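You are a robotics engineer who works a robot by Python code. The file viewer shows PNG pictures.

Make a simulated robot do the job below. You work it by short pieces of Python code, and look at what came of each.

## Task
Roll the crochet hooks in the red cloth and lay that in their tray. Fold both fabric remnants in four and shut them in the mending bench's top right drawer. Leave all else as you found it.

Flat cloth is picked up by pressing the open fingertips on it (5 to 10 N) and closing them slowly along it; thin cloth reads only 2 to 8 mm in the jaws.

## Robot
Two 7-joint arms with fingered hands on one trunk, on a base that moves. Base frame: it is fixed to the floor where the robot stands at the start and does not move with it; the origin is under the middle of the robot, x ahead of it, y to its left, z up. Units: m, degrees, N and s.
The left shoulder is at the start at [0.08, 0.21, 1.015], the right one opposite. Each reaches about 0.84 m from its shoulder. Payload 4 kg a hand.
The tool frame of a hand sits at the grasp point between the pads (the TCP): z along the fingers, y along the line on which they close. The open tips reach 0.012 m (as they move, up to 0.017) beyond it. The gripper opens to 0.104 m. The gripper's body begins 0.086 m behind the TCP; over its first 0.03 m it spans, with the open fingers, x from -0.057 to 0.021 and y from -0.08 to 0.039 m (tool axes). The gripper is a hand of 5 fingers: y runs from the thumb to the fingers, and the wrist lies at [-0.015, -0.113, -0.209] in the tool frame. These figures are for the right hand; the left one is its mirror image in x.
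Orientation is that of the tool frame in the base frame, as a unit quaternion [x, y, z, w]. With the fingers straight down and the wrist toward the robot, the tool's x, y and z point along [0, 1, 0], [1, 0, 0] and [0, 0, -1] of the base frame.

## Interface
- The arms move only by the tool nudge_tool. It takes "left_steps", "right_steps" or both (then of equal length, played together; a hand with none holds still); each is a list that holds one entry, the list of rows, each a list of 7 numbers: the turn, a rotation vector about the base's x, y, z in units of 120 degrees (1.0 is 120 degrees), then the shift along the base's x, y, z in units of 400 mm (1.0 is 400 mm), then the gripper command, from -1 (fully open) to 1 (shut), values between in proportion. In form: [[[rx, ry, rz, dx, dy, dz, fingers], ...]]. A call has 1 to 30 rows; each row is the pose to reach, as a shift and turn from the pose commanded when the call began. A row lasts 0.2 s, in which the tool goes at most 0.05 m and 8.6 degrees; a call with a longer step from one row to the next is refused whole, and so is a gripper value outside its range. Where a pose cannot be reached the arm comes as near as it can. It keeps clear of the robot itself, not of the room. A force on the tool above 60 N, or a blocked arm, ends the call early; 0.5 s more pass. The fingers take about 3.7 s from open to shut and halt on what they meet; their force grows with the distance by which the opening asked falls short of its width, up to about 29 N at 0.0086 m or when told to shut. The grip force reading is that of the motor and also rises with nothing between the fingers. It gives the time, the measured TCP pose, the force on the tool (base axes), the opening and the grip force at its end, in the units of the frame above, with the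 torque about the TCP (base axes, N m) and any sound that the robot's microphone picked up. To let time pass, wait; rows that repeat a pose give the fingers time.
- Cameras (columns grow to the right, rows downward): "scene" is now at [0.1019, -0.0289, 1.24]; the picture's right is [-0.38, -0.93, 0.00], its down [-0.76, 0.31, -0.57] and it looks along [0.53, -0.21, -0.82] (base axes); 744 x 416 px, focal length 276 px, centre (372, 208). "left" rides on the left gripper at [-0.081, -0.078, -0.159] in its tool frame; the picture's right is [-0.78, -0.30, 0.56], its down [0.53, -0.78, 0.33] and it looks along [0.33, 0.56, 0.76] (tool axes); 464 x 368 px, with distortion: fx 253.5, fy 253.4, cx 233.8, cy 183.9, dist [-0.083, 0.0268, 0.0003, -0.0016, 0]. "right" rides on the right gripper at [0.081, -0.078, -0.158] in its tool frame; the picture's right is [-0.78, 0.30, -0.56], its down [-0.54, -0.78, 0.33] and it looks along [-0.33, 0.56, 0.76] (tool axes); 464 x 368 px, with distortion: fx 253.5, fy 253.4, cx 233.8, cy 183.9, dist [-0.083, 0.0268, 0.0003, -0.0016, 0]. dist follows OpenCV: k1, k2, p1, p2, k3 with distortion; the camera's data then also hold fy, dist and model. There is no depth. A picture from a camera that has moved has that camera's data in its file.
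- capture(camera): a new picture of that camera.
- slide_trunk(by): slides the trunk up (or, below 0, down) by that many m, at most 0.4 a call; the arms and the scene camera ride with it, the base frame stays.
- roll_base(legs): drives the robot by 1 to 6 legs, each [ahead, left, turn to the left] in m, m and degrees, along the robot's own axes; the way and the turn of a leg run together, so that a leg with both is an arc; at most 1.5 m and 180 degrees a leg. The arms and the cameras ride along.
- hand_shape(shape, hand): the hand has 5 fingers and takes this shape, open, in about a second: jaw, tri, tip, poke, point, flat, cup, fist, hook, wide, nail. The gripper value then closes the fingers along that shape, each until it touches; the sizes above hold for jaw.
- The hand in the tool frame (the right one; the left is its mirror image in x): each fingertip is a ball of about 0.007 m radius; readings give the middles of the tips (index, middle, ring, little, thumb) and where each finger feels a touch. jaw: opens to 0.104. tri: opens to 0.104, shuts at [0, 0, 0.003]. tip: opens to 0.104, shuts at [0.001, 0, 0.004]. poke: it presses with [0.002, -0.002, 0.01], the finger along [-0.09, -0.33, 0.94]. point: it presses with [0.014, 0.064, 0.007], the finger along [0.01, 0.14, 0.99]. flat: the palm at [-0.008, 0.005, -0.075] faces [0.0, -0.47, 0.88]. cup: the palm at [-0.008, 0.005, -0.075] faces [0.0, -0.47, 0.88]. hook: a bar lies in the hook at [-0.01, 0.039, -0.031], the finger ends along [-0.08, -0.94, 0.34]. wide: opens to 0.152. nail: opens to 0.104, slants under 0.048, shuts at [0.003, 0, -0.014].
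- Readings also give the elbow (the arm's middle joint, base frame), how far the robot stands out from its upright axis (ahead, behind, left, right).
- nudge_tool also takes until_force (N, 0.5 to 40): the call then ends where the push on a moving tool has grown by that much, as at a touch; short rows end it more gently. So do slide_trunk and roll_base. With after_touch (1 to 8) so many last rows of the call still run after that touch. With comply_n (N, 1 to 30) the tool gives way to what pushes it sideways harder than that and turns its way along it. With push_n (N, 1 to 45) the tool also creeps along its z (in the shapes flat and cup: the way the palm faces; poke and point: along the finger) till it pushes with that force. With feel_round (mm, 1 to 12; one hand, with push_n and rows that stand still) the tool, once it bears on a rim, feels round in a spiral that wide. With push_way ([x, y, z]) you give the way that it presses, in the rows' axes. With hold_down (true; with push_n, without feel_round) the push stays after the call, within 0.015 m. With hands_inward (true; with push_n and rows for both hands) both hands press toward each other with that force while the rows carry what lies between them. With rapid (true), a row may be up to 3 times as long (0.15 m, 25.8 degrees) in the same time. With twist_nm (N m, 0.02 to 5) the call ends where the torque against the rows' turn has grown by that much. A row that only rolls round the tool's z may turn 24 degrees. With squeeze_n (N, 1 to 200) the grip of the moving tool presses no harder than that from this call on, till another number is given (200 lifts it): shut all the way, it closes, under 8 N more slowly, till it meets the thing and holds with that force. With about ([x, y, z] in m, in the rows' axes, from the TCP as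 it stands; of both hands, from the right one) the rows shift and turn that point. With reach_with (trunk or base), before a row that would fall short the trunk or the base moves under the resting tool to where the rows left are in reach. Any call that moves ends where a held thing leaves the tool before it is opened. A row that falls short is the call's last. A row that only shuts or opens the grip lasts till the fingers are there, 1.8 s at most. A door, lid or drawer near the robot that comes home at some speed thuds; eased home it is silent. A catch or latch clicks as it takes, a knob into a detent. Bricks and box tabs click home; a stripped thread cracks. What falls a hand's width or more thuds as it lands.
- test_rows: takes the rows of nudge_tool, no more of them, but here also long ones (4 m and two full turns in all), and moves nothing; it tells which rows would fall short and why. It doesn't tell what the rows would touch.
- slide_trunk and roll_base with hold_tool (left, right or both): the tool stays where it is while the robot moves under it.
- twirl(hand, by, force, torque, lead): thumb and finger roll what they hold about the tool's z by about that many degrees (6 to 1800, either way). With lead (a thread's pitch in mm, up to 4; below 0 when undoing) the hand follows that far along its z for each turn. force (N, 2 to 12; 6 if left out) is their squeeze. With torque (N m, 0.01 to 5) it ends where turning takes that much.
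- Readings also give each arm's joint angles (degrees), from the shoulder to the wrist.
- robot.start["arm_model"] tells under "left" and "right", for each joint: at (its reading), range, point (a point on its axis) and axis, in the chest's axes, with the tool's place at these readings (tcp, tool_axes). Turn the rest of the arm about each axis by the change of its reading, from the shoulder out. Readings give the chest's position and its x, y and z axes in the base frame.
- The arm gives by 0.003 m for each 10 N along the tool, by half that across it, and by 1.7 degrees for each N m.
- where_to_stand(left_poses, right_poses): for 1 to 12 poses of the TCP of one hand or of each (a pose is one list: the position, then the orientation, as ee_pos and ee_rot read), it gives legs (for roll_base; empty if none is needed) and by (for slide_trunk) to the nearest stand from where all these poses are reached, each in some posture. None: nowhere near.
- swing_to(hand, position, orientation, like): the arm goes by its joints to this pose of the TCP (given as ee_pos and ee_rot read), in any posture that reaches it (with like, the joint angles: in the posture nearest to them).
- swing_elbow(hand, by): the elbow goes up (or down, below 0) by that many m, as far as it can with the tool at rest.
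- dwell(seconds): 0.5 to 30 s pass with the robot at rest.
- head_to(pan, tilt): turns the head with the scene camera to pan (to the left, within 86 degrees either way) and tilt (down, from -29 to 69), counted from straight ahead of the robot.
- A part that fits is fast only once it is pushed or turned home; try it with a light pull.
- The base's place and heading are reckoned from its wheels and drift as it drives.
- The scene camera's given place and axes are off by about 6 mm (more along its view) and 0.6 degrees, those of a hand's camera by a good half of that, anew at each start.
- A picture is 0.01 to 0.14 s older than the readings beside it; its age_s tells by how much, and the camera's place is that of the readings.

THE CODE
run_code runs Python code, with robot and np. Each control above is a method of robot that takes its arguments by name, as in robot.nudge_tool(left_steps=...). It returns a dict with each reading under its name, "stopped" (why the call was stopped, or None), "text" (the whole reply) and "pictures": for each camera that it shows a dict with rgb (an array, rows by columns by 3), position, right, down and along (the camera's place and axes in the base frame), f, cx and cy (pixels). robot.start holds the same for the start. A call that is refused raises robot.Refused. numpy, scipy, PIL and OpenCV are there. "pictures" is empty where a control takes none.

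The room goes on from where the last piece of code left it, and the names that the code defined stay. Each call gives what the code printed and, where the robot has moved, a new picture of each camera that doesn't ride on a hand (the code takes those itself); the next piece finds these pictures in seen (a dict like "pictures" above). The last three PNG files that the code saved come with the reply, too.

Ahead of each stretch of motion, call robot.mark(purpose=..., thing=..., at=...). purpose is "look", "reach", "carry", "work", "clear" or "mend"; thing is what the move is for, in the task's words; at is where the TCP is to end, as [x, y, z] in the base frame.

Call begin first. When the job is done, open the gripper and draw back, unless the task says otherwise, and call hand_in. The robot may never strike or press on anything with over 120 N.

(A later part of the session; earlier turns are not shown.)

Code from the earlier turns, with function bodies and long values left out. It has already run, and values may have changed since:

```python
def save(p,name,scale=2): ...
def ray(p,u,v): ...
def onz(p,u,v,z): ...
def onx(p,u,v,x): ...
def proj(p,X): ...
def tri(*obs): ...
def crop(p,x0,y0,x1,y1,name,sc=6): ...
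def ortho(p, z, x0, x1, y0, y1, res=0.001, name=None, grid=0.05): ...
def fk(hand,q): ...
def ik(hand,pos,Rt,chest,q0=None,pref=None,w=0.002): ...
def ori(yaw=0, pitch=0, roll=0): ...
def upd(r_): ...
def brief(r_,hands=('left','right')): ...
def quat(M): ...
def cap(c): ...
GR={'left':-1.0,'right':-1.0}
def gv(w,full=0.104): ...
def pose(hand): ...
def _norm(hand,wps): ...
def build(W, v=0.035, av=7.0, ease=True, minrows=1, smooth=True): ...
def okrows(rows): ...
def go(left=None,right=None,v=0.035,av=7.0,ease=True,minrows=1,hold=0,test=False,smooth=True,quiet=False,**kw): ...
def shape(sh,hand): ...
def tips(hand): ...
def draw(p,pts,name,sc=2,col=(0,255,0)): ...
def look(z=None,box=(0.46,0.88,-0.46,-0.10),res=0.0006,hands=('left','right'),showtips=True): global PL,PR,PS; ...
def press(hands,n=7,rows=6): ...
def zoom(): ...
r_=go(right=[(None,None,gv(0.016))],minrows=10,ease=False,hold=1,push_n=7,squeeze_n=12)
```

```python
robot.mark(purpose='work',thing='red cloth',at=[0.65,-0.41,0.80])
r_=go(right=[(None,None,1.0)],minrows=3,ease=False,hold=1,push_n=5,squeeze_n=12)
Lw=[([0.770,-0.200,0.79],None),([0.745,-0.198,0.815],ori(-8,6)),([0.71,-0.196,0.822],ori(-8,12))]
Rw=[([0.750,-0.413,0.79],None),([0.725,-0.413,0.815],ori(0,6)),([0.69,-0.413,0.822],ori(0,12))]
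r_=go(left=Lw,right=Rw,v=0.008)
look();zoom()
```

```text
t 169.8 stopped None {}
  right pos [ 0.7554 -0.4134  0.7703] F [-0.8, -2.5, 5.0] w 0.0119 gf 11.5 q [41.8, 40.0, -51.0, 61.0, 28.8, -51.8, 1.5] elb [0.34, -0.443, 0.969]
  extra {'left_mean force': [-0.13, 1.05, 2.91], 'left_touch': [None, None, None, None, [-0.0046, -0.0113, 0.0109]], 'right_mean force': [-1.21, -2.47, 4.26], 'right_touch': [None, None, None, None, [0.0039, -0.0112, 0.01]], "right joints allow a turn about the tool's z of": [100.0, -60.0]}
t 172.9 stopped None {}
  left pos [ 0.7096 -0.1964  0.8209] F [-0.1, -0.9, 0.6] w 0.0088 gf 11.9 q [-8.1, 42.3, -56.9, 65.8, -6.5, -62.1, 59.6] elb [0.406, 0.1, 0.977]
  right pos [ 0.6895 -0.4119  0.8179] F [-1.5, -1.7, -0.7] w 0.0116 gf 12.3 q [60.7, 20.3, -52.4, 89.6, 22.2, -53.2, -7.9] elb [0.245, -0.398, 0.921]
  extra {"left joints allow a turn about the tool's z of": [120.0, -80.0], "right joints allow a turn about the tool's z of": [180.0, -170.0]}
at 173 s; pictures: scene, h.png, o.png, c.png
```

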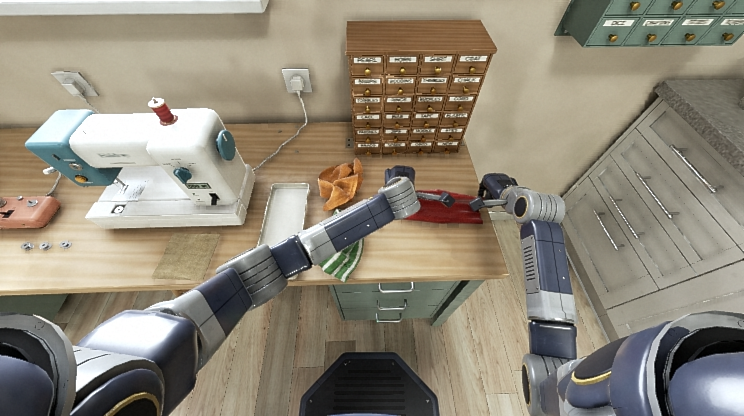

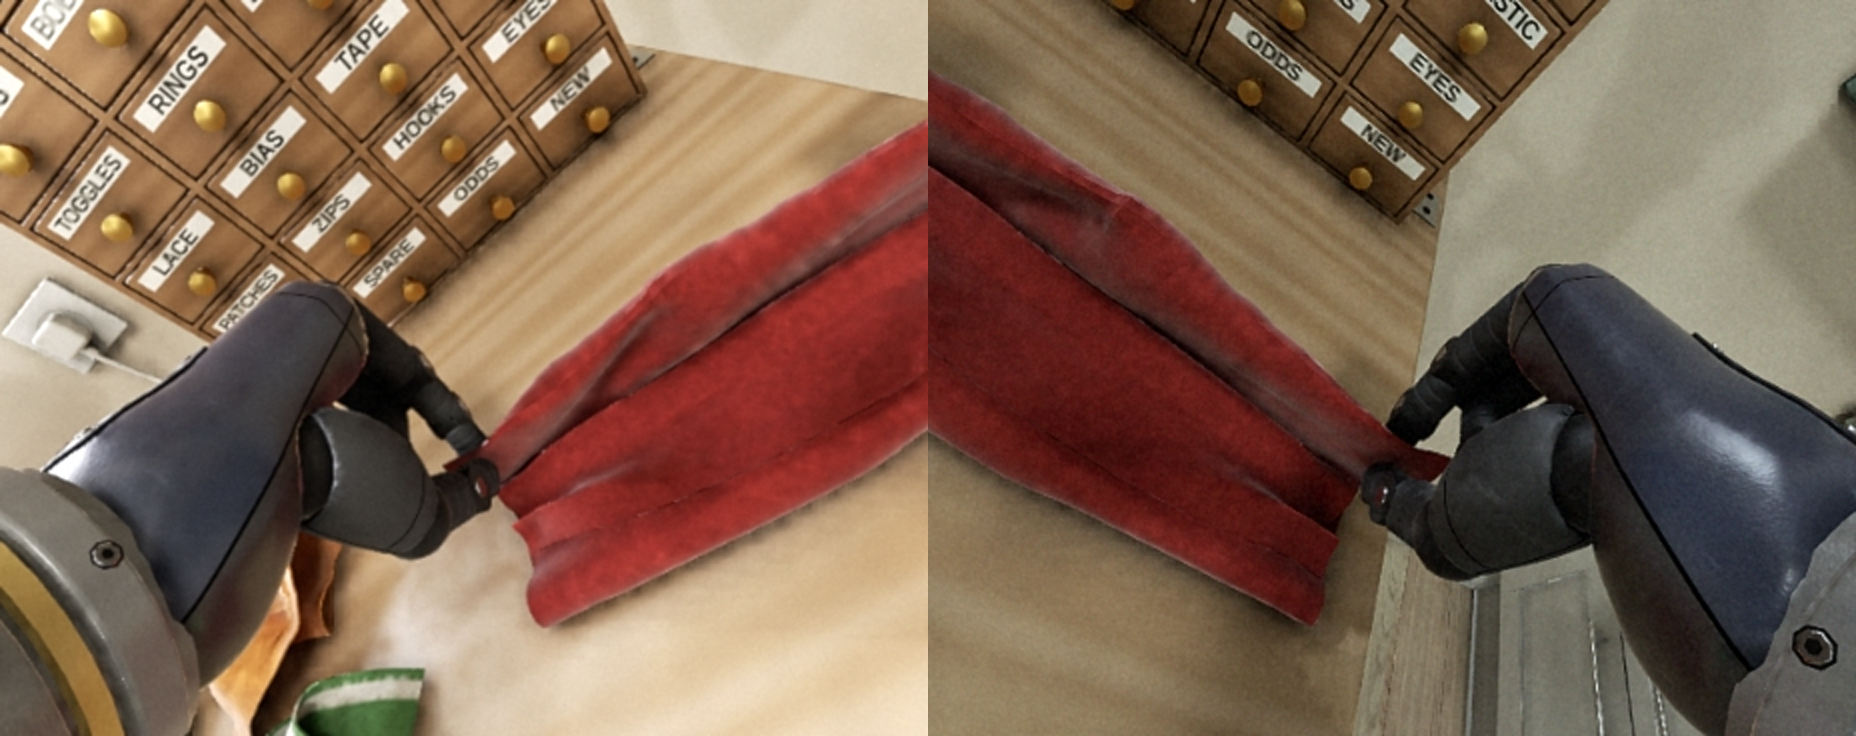

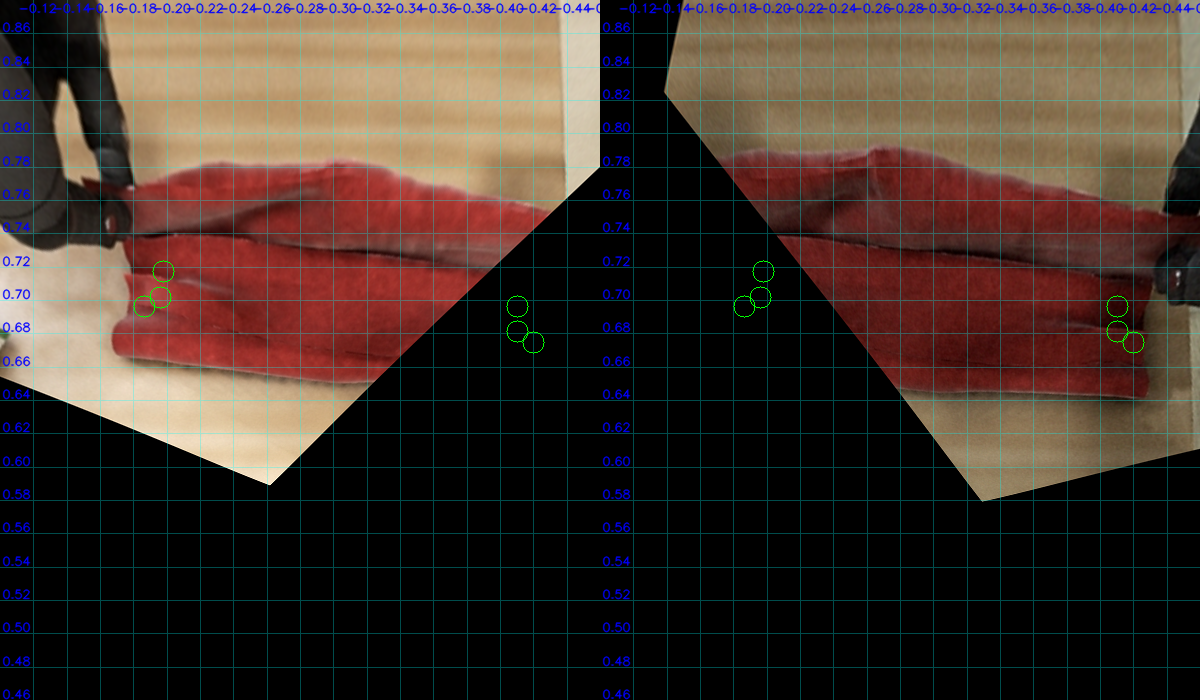

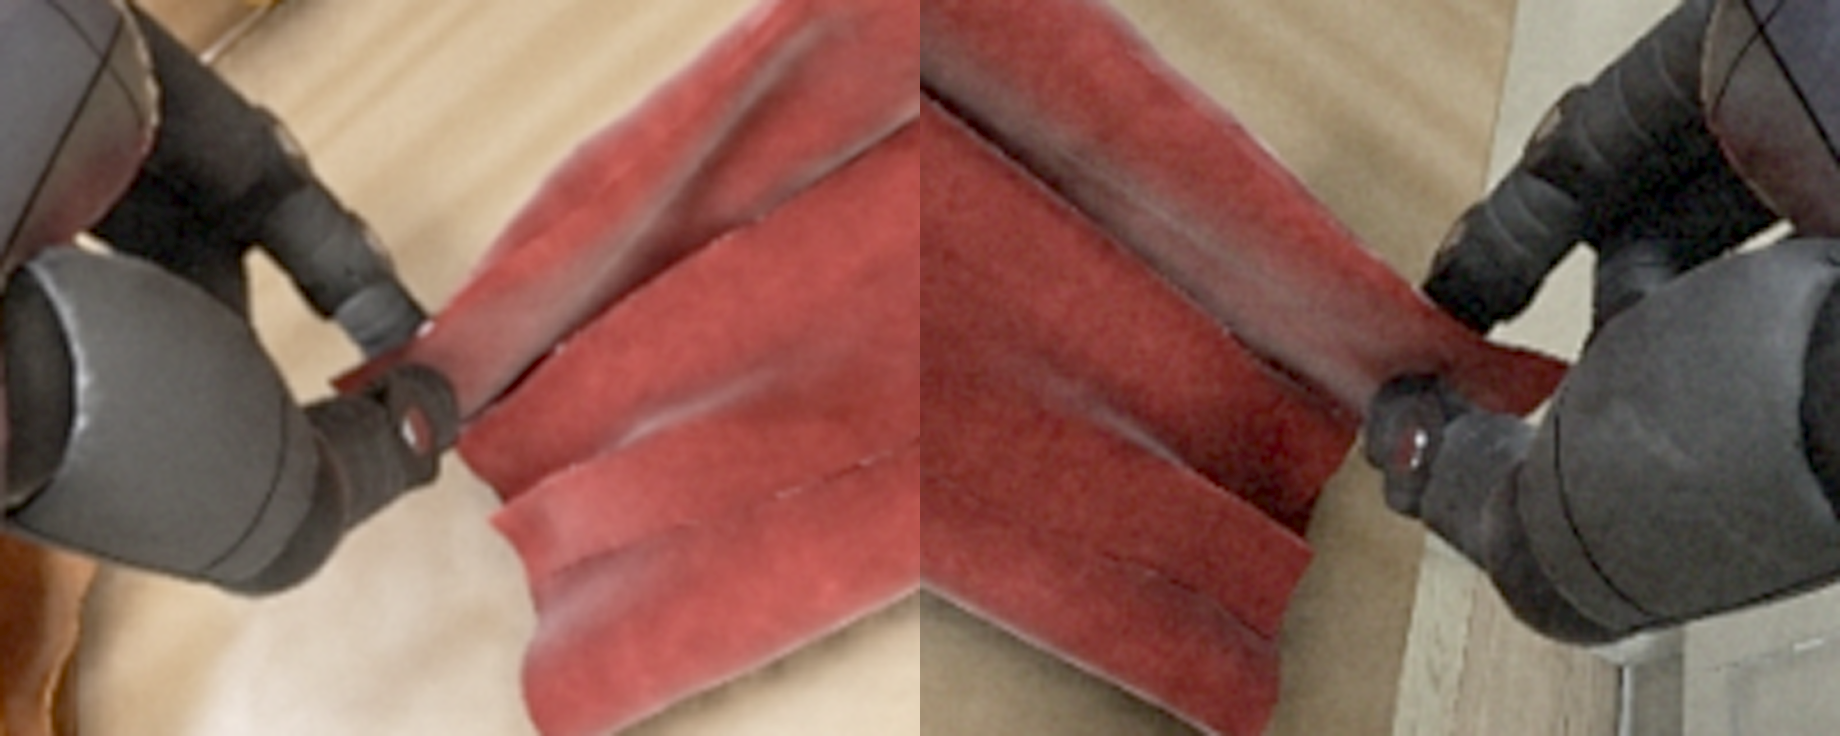

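```python
Lw=[([0.68,-0.193,0.816],ori(-8,18)),([0.655,-0.192,0.80],ori(-8,24))]
Rw=[([0.66,-0.414,0.816],ori(0,18)),([0.635,-0.415,0.80],ori(0,24))]
r_=go(left=Lw,right=Rw,v=0.008)
look();zoom()
```

```text
t 175.6 stopped None {}
  left pos [ 0.6553 -0.1919  0.8001] F [0.1, 0.5, 1.5] w 0.0088 gf 12.1 q [-2.1, 27.5, -65.4, 75.9, -32.2, -59.5, 73.6] elb [0.344, 0.124, 0.937]
  right pos [ 0.6347 -0.4155  0.8002] F [-0.3, -1.2, 0.5] w 0.0116 gf 11.7 q [77.5, -5.0, -46.1, 96.7, 37.8, -44.3, -48.7] elb [0.19, -0.274, 0.909]
  extra {"left joints allow a turn about the tool's z of": [70.0, -120.0], "right joints allow a turn about the tool's z of": [50.0, -270.0]}
at 176 s; pictures: scene, h.png, o.png, c.png
```

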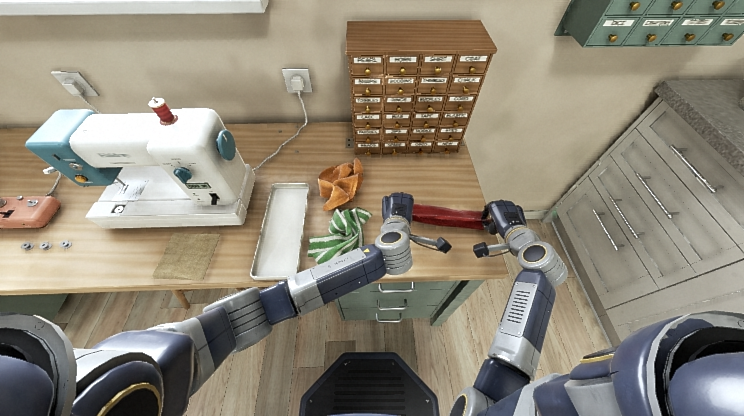

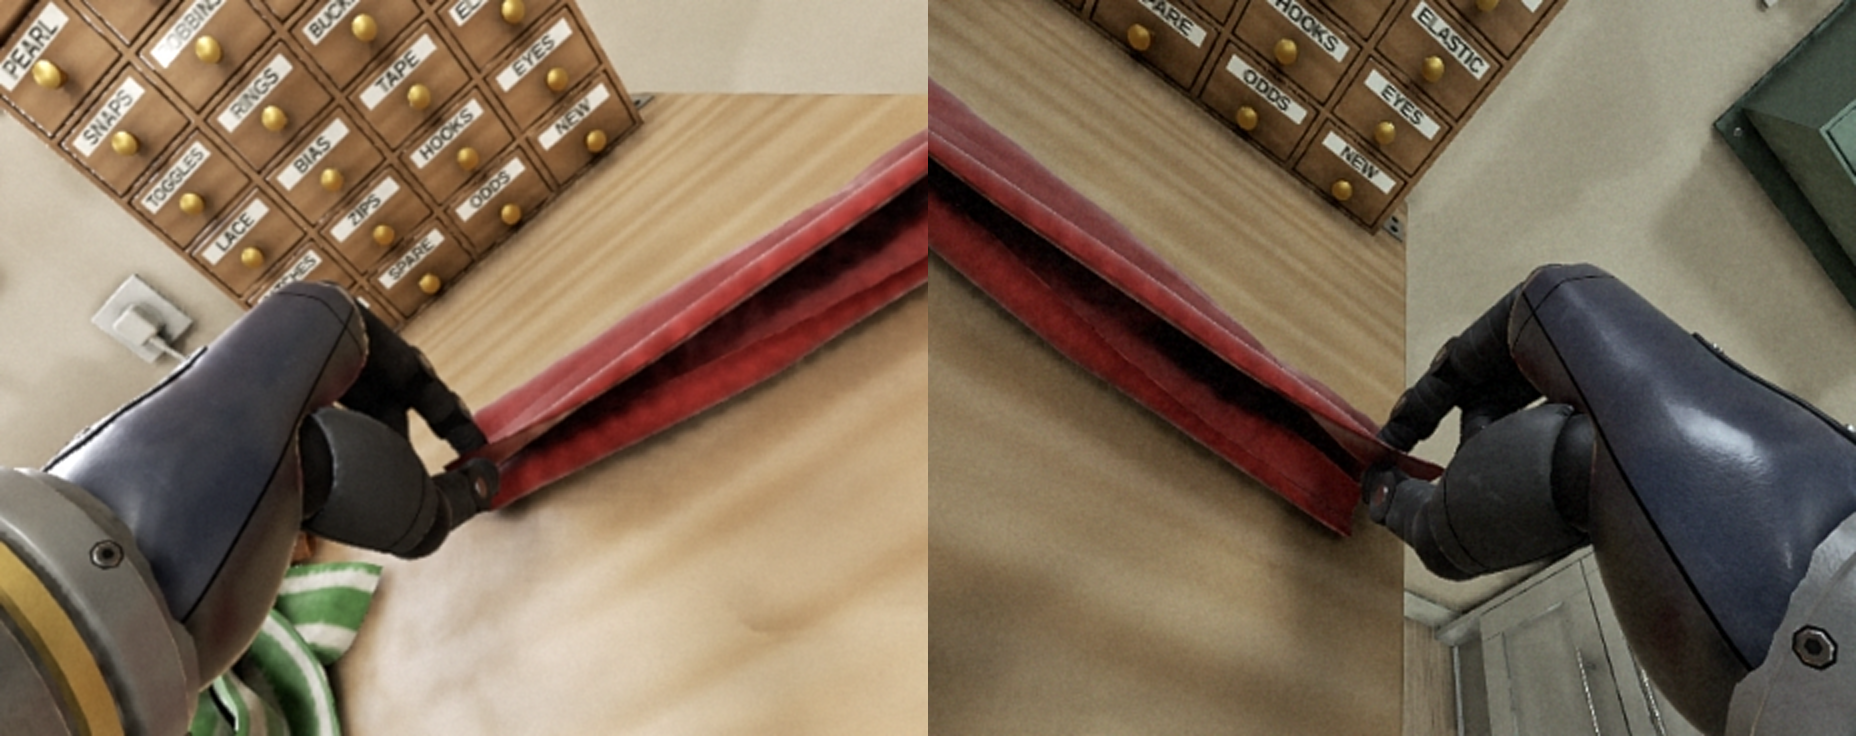

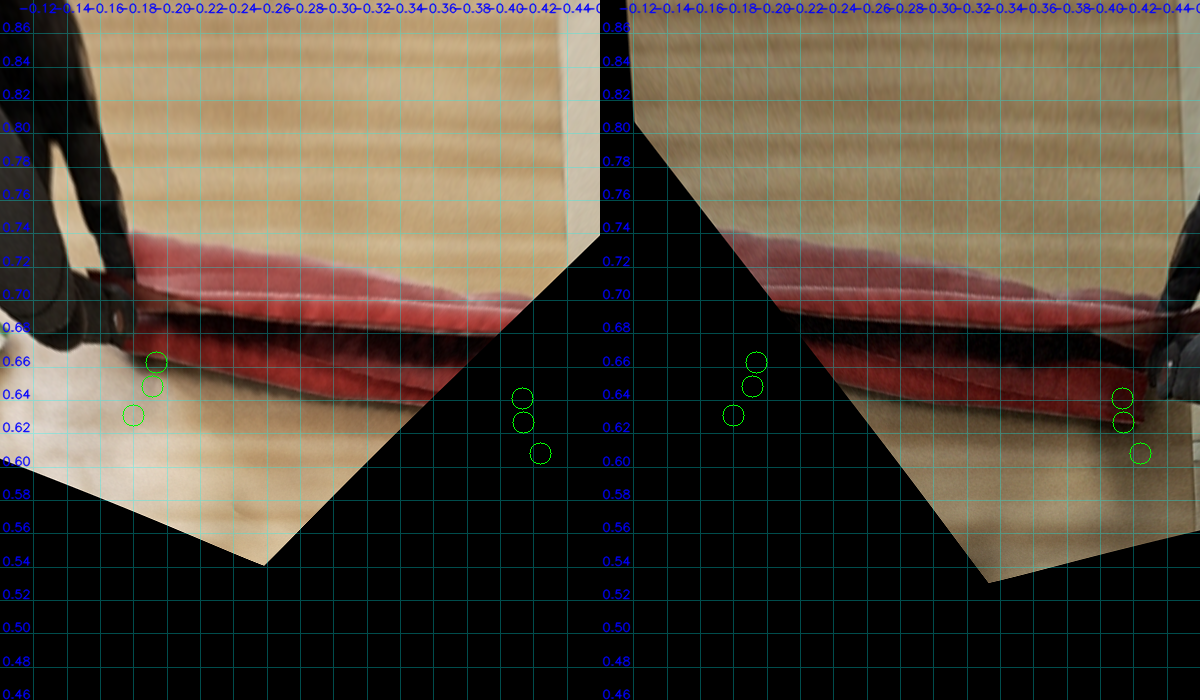

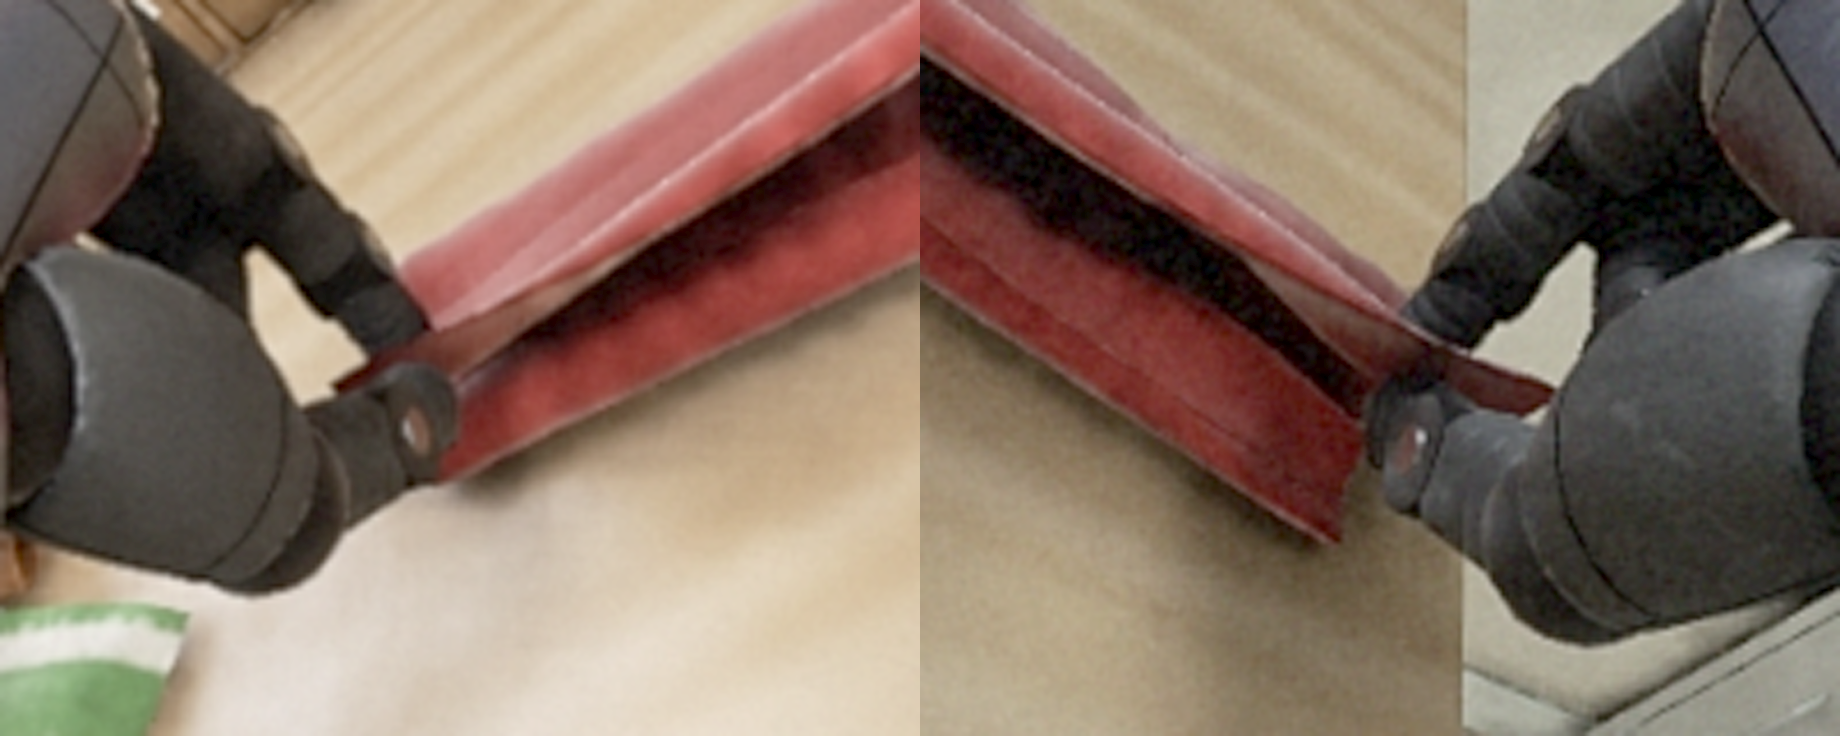

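```python
Lw=[([0.641,-0.192,0.788],ori(-8,28)),([0.638,-0.193,0.779],ori(-8,30))]
Rw=[([0.617,-0.415,0.788],ori(-2,28)),([0.612,-0.414,0.779],ori(-2,30))]
go(left=Lw,right=Rw,v=0.006,test=True)
r_=go(left=Lw,right=Rw,v=0.006,until_force=8)
look();zoom()
```

```text
every row is in reach
left fingertips at the last pose, as now bent (base frame): [[0.645, -0.195, 0.781], [0.607, -0.18, 0.828], [0.605, -0.163, 0.834], [0.603, -0.151, 0.838], [0.631, -0.193, 0.774]]
right fingertips at the last pose, as now bent (base frame): [[0.619, -0.412, 0.781], [0.581, -0.421, 0.829], [0.576, -0.437, 0.833], [0.571, -0.449, 0.837], [0.605, -0.412, 0.774]]
t 177.8 stopped None {}
  left pos [ 0.6376 -0.1925  0.7791] F [1.3, -1.5, 1.5] w 0.0088 gf 12.5 q [-0.9, 22.8, -70.2, 73.2, -46.5, -57.8, 85.3] elb [0.323, 0.128, 0.927]
  right pos [ 0.6123 -0.4138  0.779 ] F [0.1, -1.6, 0.2] w 0.0116 gf 11.5 q [81.1, -15.3, -39.0, 94.9, 53.4, -41.4, -73.9] elb [0.186, -0.218, 0.921]
  extra {"left joints allow a turn about the tool's z of": [100.0, -120.0], "right joints allow a turn about the tool's z of": [50.0, -280.0]}
at 178 s; pictures: scene, h.png, o.png, c.png
```

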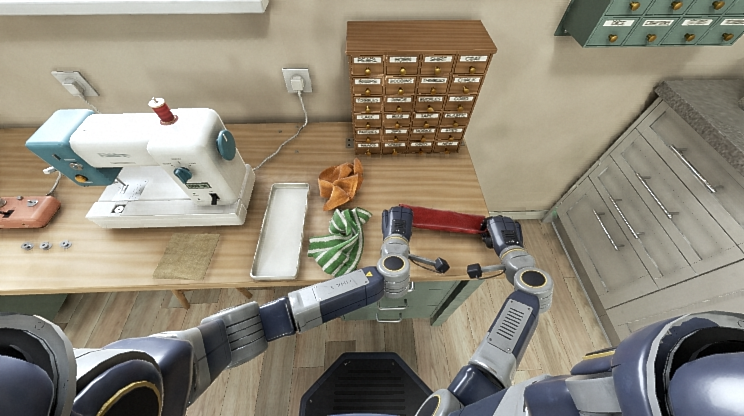

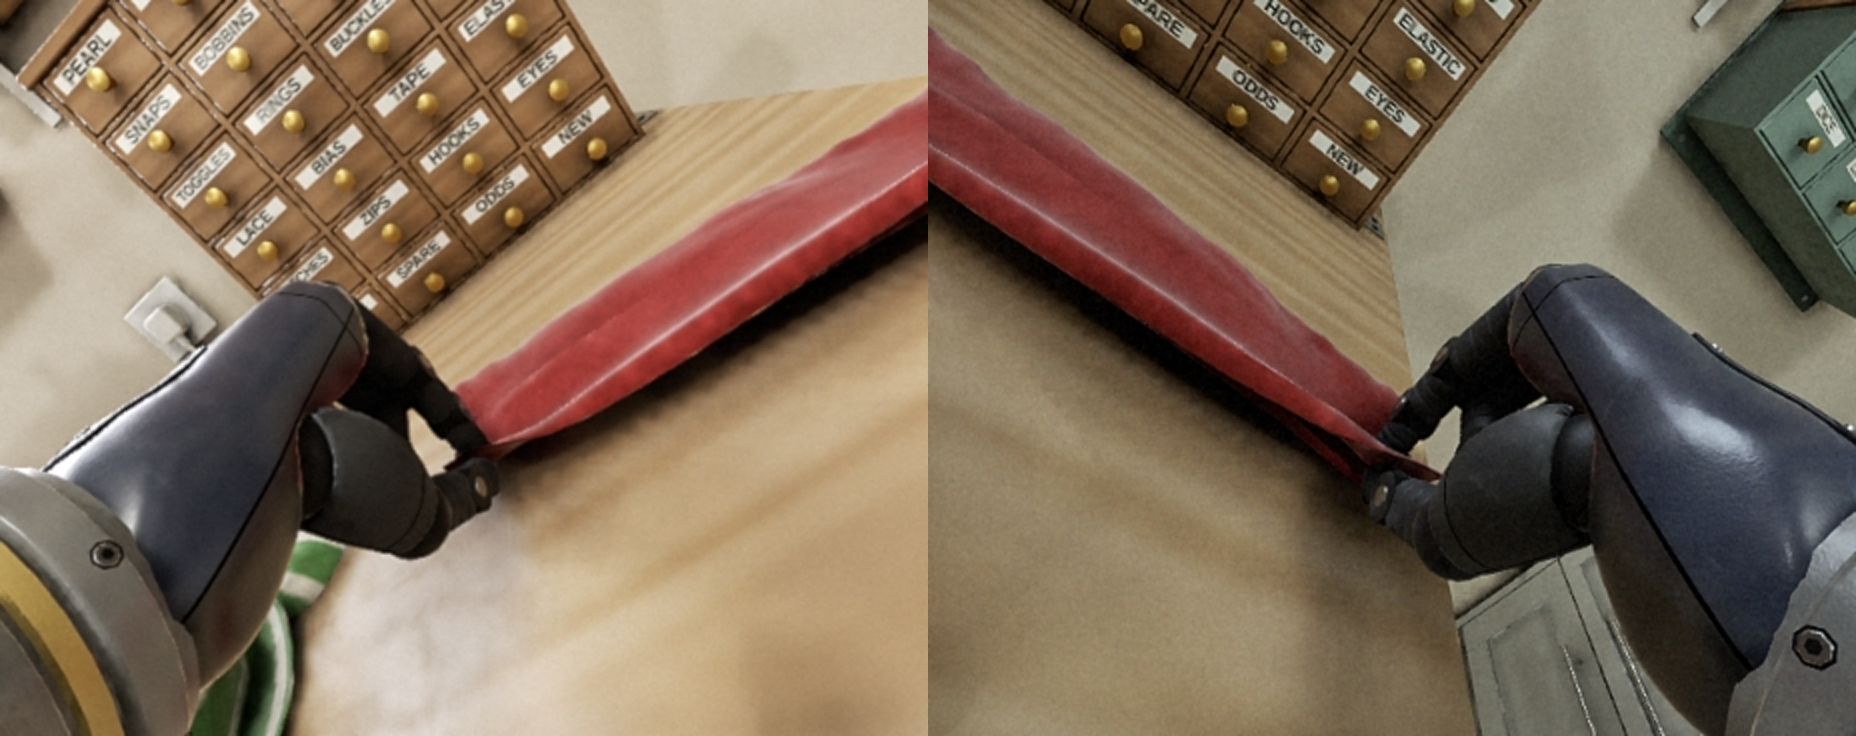

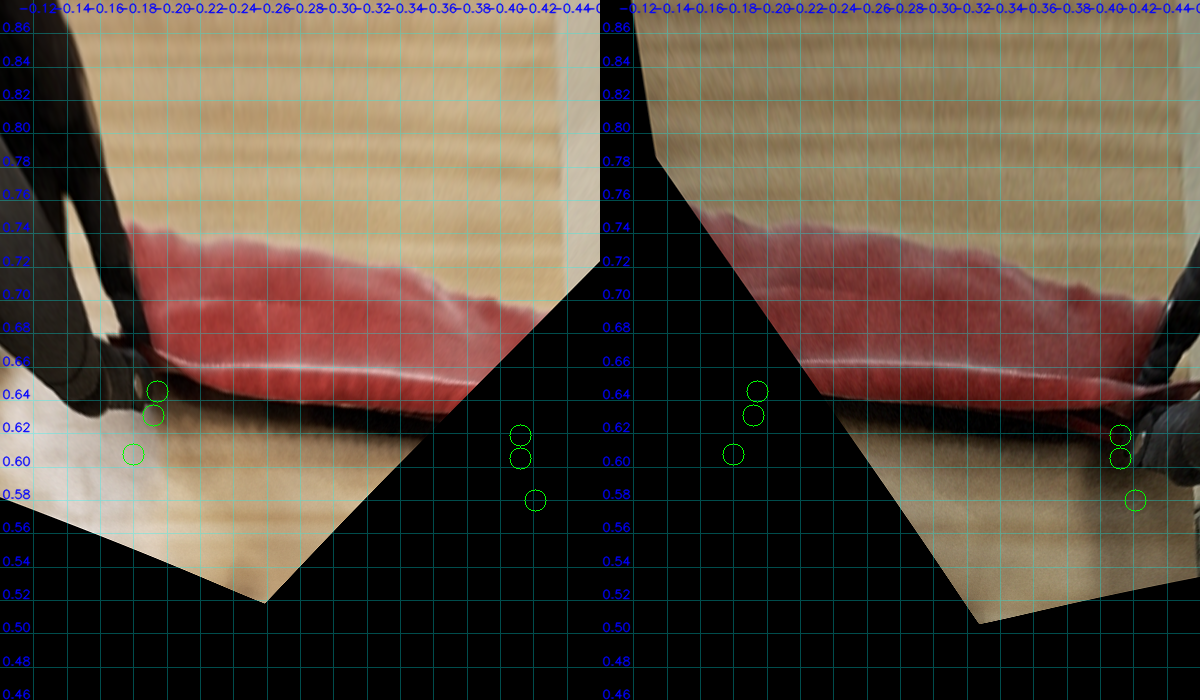

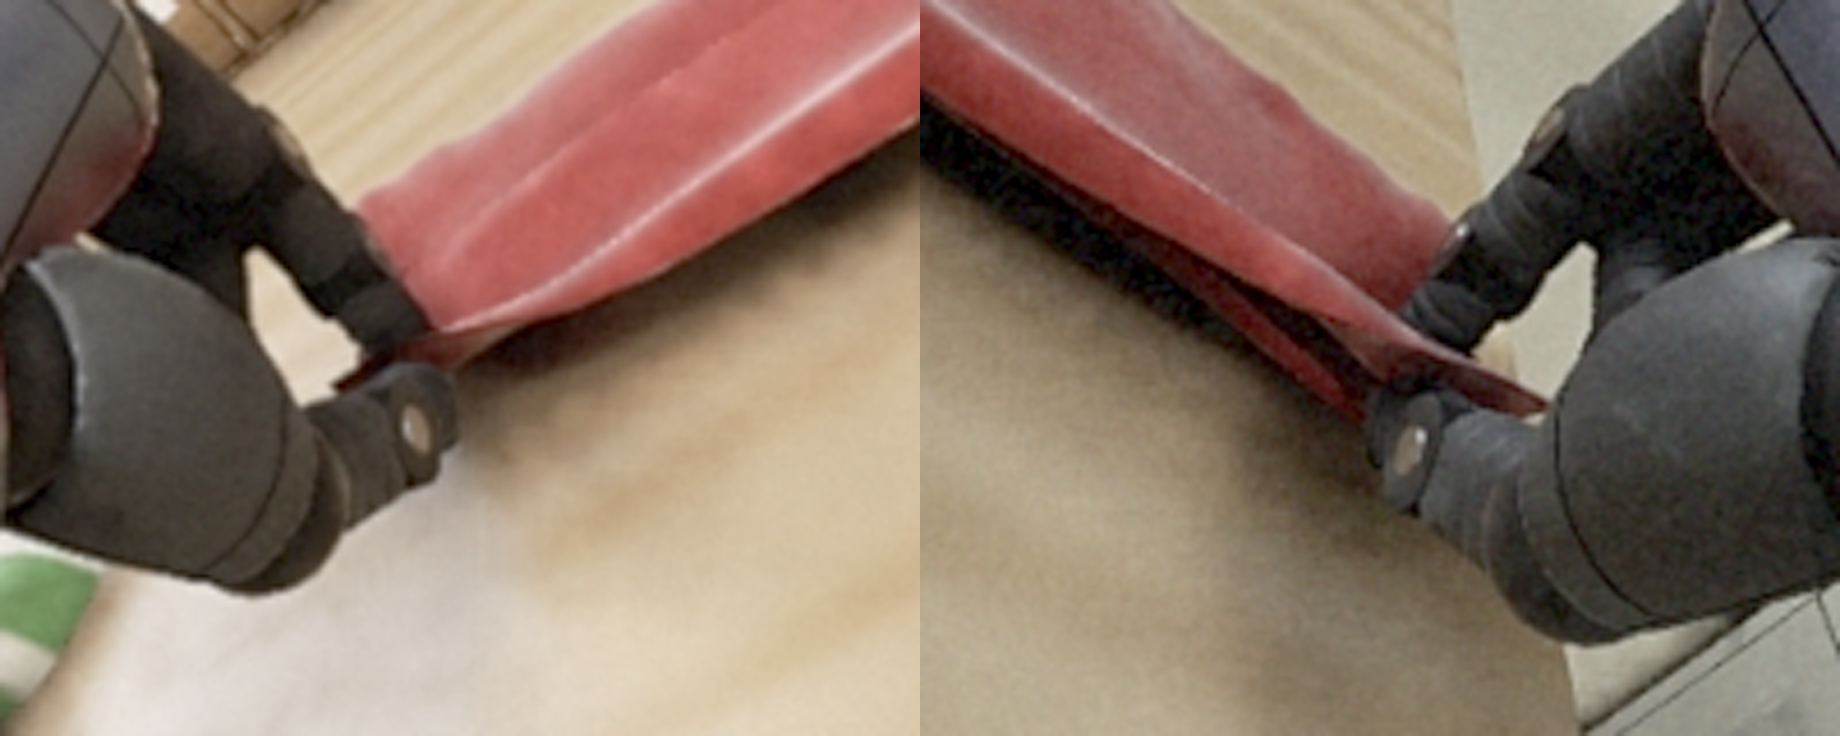

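```python
robot.mark(purpose='clear',thing='red cloth',at=[0.58,-0.41,0.84])
r_=go(left=[([0.632,-0.193,0.782],None,gv(0.026))],right=[([0.606,-0.414,0.782],None,gv(0.028))],minrows=3,hold=2)
Lw=[([0.612,-0.185,0.795],ori(-8,28),gv(0.03)),([0.60,-0.15,0.85],ori(-12,10),gv(0.04))]
Rw=[([0.586,-0.418,0.795],ori(-2,28),gv(0.03)),([0.60,-0.40,0.85],ori(-4,10),gv(0.05))]
r_=go(left=Lw,right=Rw,v=[0.008,0.018])
look(z=0.775,showtips=False)
```

```text
t 179.3 stopped None {}
  left pos [ 0.6323 -0.1932  0.7821] F [1.1, -1.4, 0.7] w 0.0258 gf 0.2 q [-0.7, 22.2, -70.3, 74.4, -46.7, -58.5, 84.6] elb [0.319, 0.128, 0.926]
  right pos [ 0.6063 -0.4138  0.7823] F [-0.9, -2.1, 0.3] w 0.0289 gf 0.1 q [80.9, -16.4, -37.5, 96.3, 53.3, -42.8, -74.5] elb [0.185, -0.213, 0.923]
  extra {'left_mean force': [1.15, -1.53, 0.76], 'right_mean force': [-1.05, -1.62, 0.02], 'right_touch': [None, None, None, None, [0.0037, -0.0242, 0.0118]], "left joints allow a turn about the tool's z of": [100.0, -120.0], "right joints allow a turn about the tool's z of": [50.0, -280.0]}
t 181.6 stopped None {}
  left pos [ 0.6005 -0.1489  0.8498] F [0.5, -0.1, 0.8] w 0.0377 gf 0.0 q [9.2, 25.2, -65.3, 97.4, -11.1, -74.9, 48.3] elb [0.328, 0.148, 0.932]
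  right pos [ 0.5999 -0.4002  0.8496] F [-0.6, -0.7, -1.4] w 0.049 gf 0.1 q [77.0, 0.6, -55.3, 111.4, 14.2, -66.2, -17.4] elb [0.195, -0.305, 0.906]
  extra {"left joints allow a turn about the tool's z of": [220.0, -160.0], "right joints allow a turn about the tool's z of": [90.0, -210.0]}
at 182 s; pictures: scene, h.png, o.png
```

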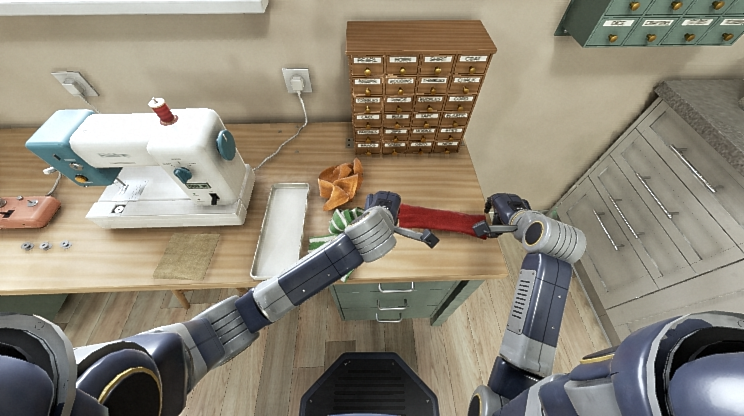

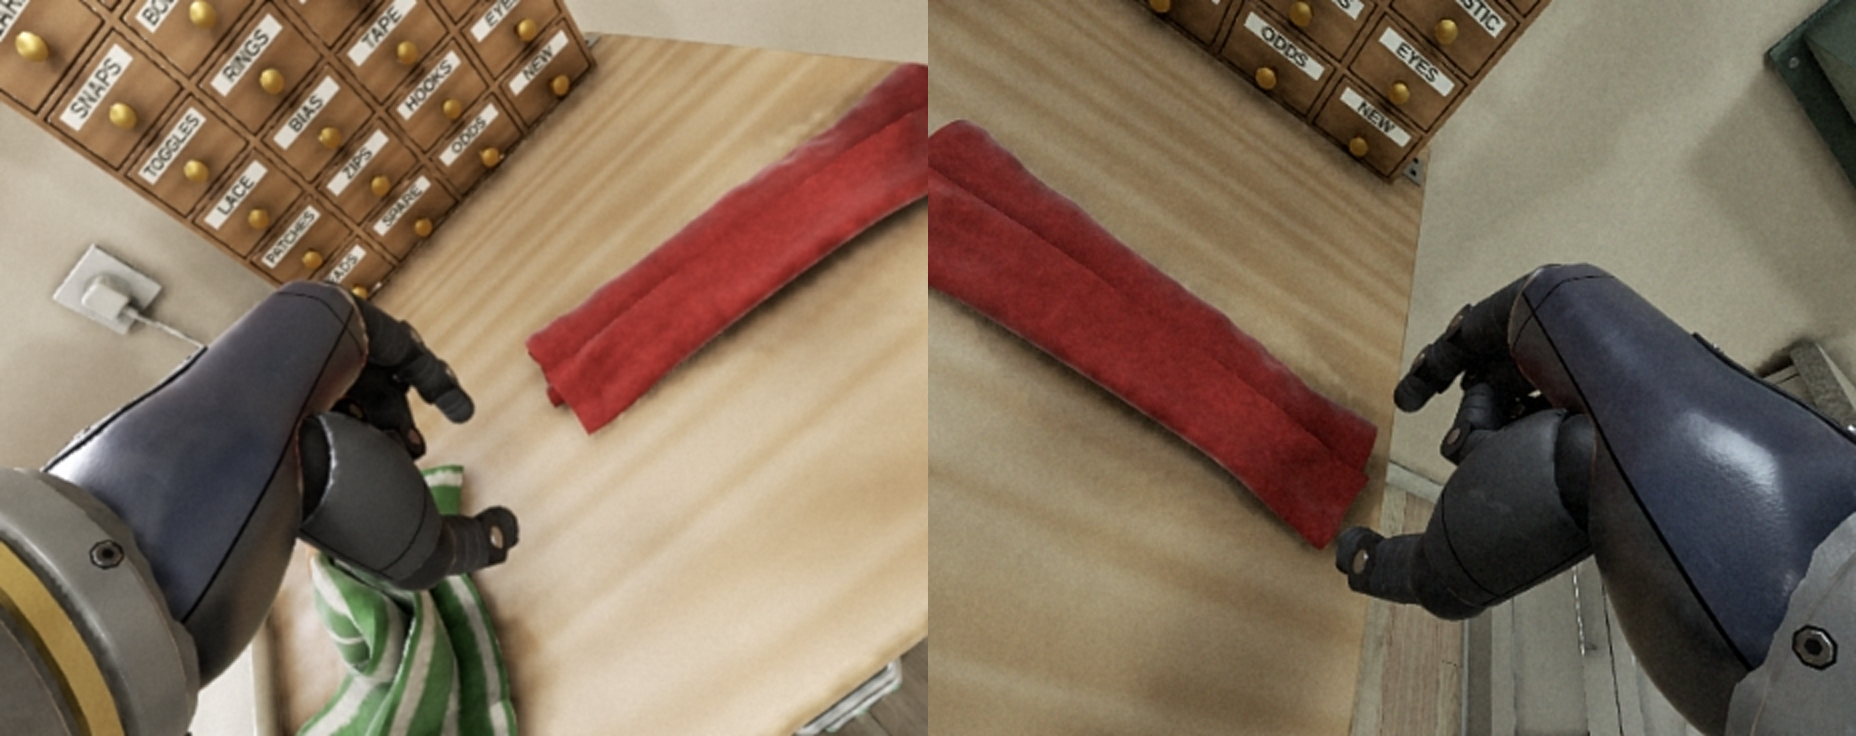

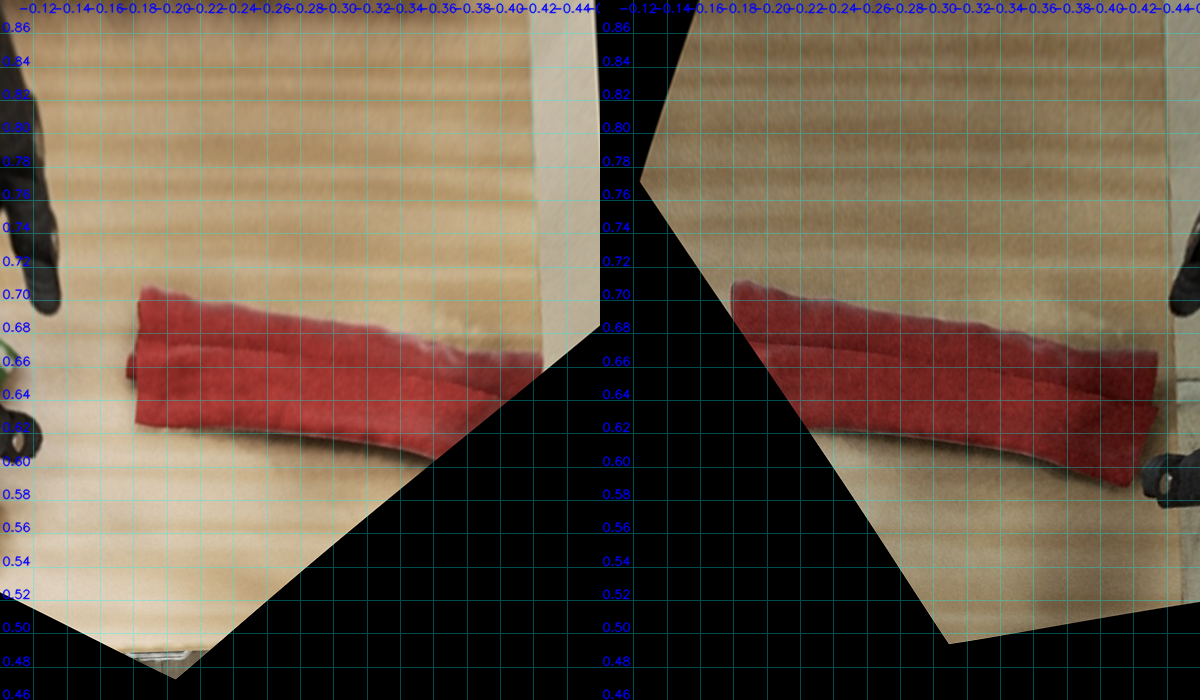

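```python
print(tri((PL,352,128),(PR,55,131)))
robot.mark(purpose='work',thing='red cloth',at=[0.57,-0.385,0.775])
Lw=[([0.65,-0.21,0.83],ori(-28,0),gv(0.02)),([0.663,-0.228,0.803],ori(-32,0),gv(0.004))]
Rw=[([0.635,-0.38,0.83],ori(18,0),gv(0.02)),([0.644,-0.370,0.803],ori(22,0),gv(0.004))]
go(left=Lw,right=Rw,test=True)
r_=go(left=Lw,right=Rw,v=0.015,hold=2)
r_=press(['left','right'],3,8)
look(z=0.782);zoom()
```

```text
(array([ 0.6129, -0.2648,  0.8355]), [0.0009575080869995194, 0.0009575080869995141])
every row is in reach
left fingertips at the last pose, as now bent (base frame): [[0.684, -0.243, 0.799], [0.664, -0.219, 0.85], [0.669, -0.204, 0.858], [0.674, -0.194, 0.865], [0.639, -0.214, 0.8]]
right fingertips at the last pose, as now bent (base frame): [[0.674, -0.358, 0.799], [0.644, -0.38, 0.85], [0.647, -0.396, 0.858], [0.65, -0.406, 0.864], [0.613, -0.382, 0.8]]
t 184.5 stopped None {}
  left pos [ 0.6626 -0.2296  0.8033] F [-0.3, -0.5, -0.3] w 0.0054 gf 1.0 q [-7.3, 44.8, -57.5, 64.5, 19.0, -58.5, 29.8] elb [0.417, 0.102, 0.986]
  right pos [ 0.644 -0.37   0.803] F [0.3, -2.4, -0.3] w 0.0065 gf 0.0 q [63.9, 26.5, -60.6, 89.2, 38.0, -67.9, -24.0] elb [0.253, -0.43, 0.934]
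  extra {'left_mean force': [-0.41, -0.39, -0.26], 'right_mean force': [0.12, -2.24, -0.25], "left joints allow a turn about the tool's z of": [80.0, -90.0], "right joints allow a turn about the tool's z of": [130.0, -150.0]}
t 186.4 stopped None {}
  left pos [ 0.6622 -0.2294  0.7937] F [1.1, -0.9, 1.1] w 0.0044 gf 0.1 q [-7.5, 44.3, -57.6, 63.2, 19.1, -56.9, 29.2] elb [0.415, 0.101, 0.984]
  right pos [ 0.6435 -0.37    0.7926] F [-0.1, -2.2, -0.5] w 0.0034 gf 0.1 q [64.1, 25.8, -60.8, 87.8, 38.2, -66.6, -25.7] elb [0.251, -0.427, 0.932]
  extra {'left_mean force': [0.04, -0.75, 0.41], 'right_mean force': [-0.29, -1.22, -0.2], "left joints allow a turn about the tool's z of": [80.0, -80.0], "right joints allow a turn about the tool's z of": [130.0, -150.0]}
at 186 s; pictures: scene, h.png, o.png, c.png
```

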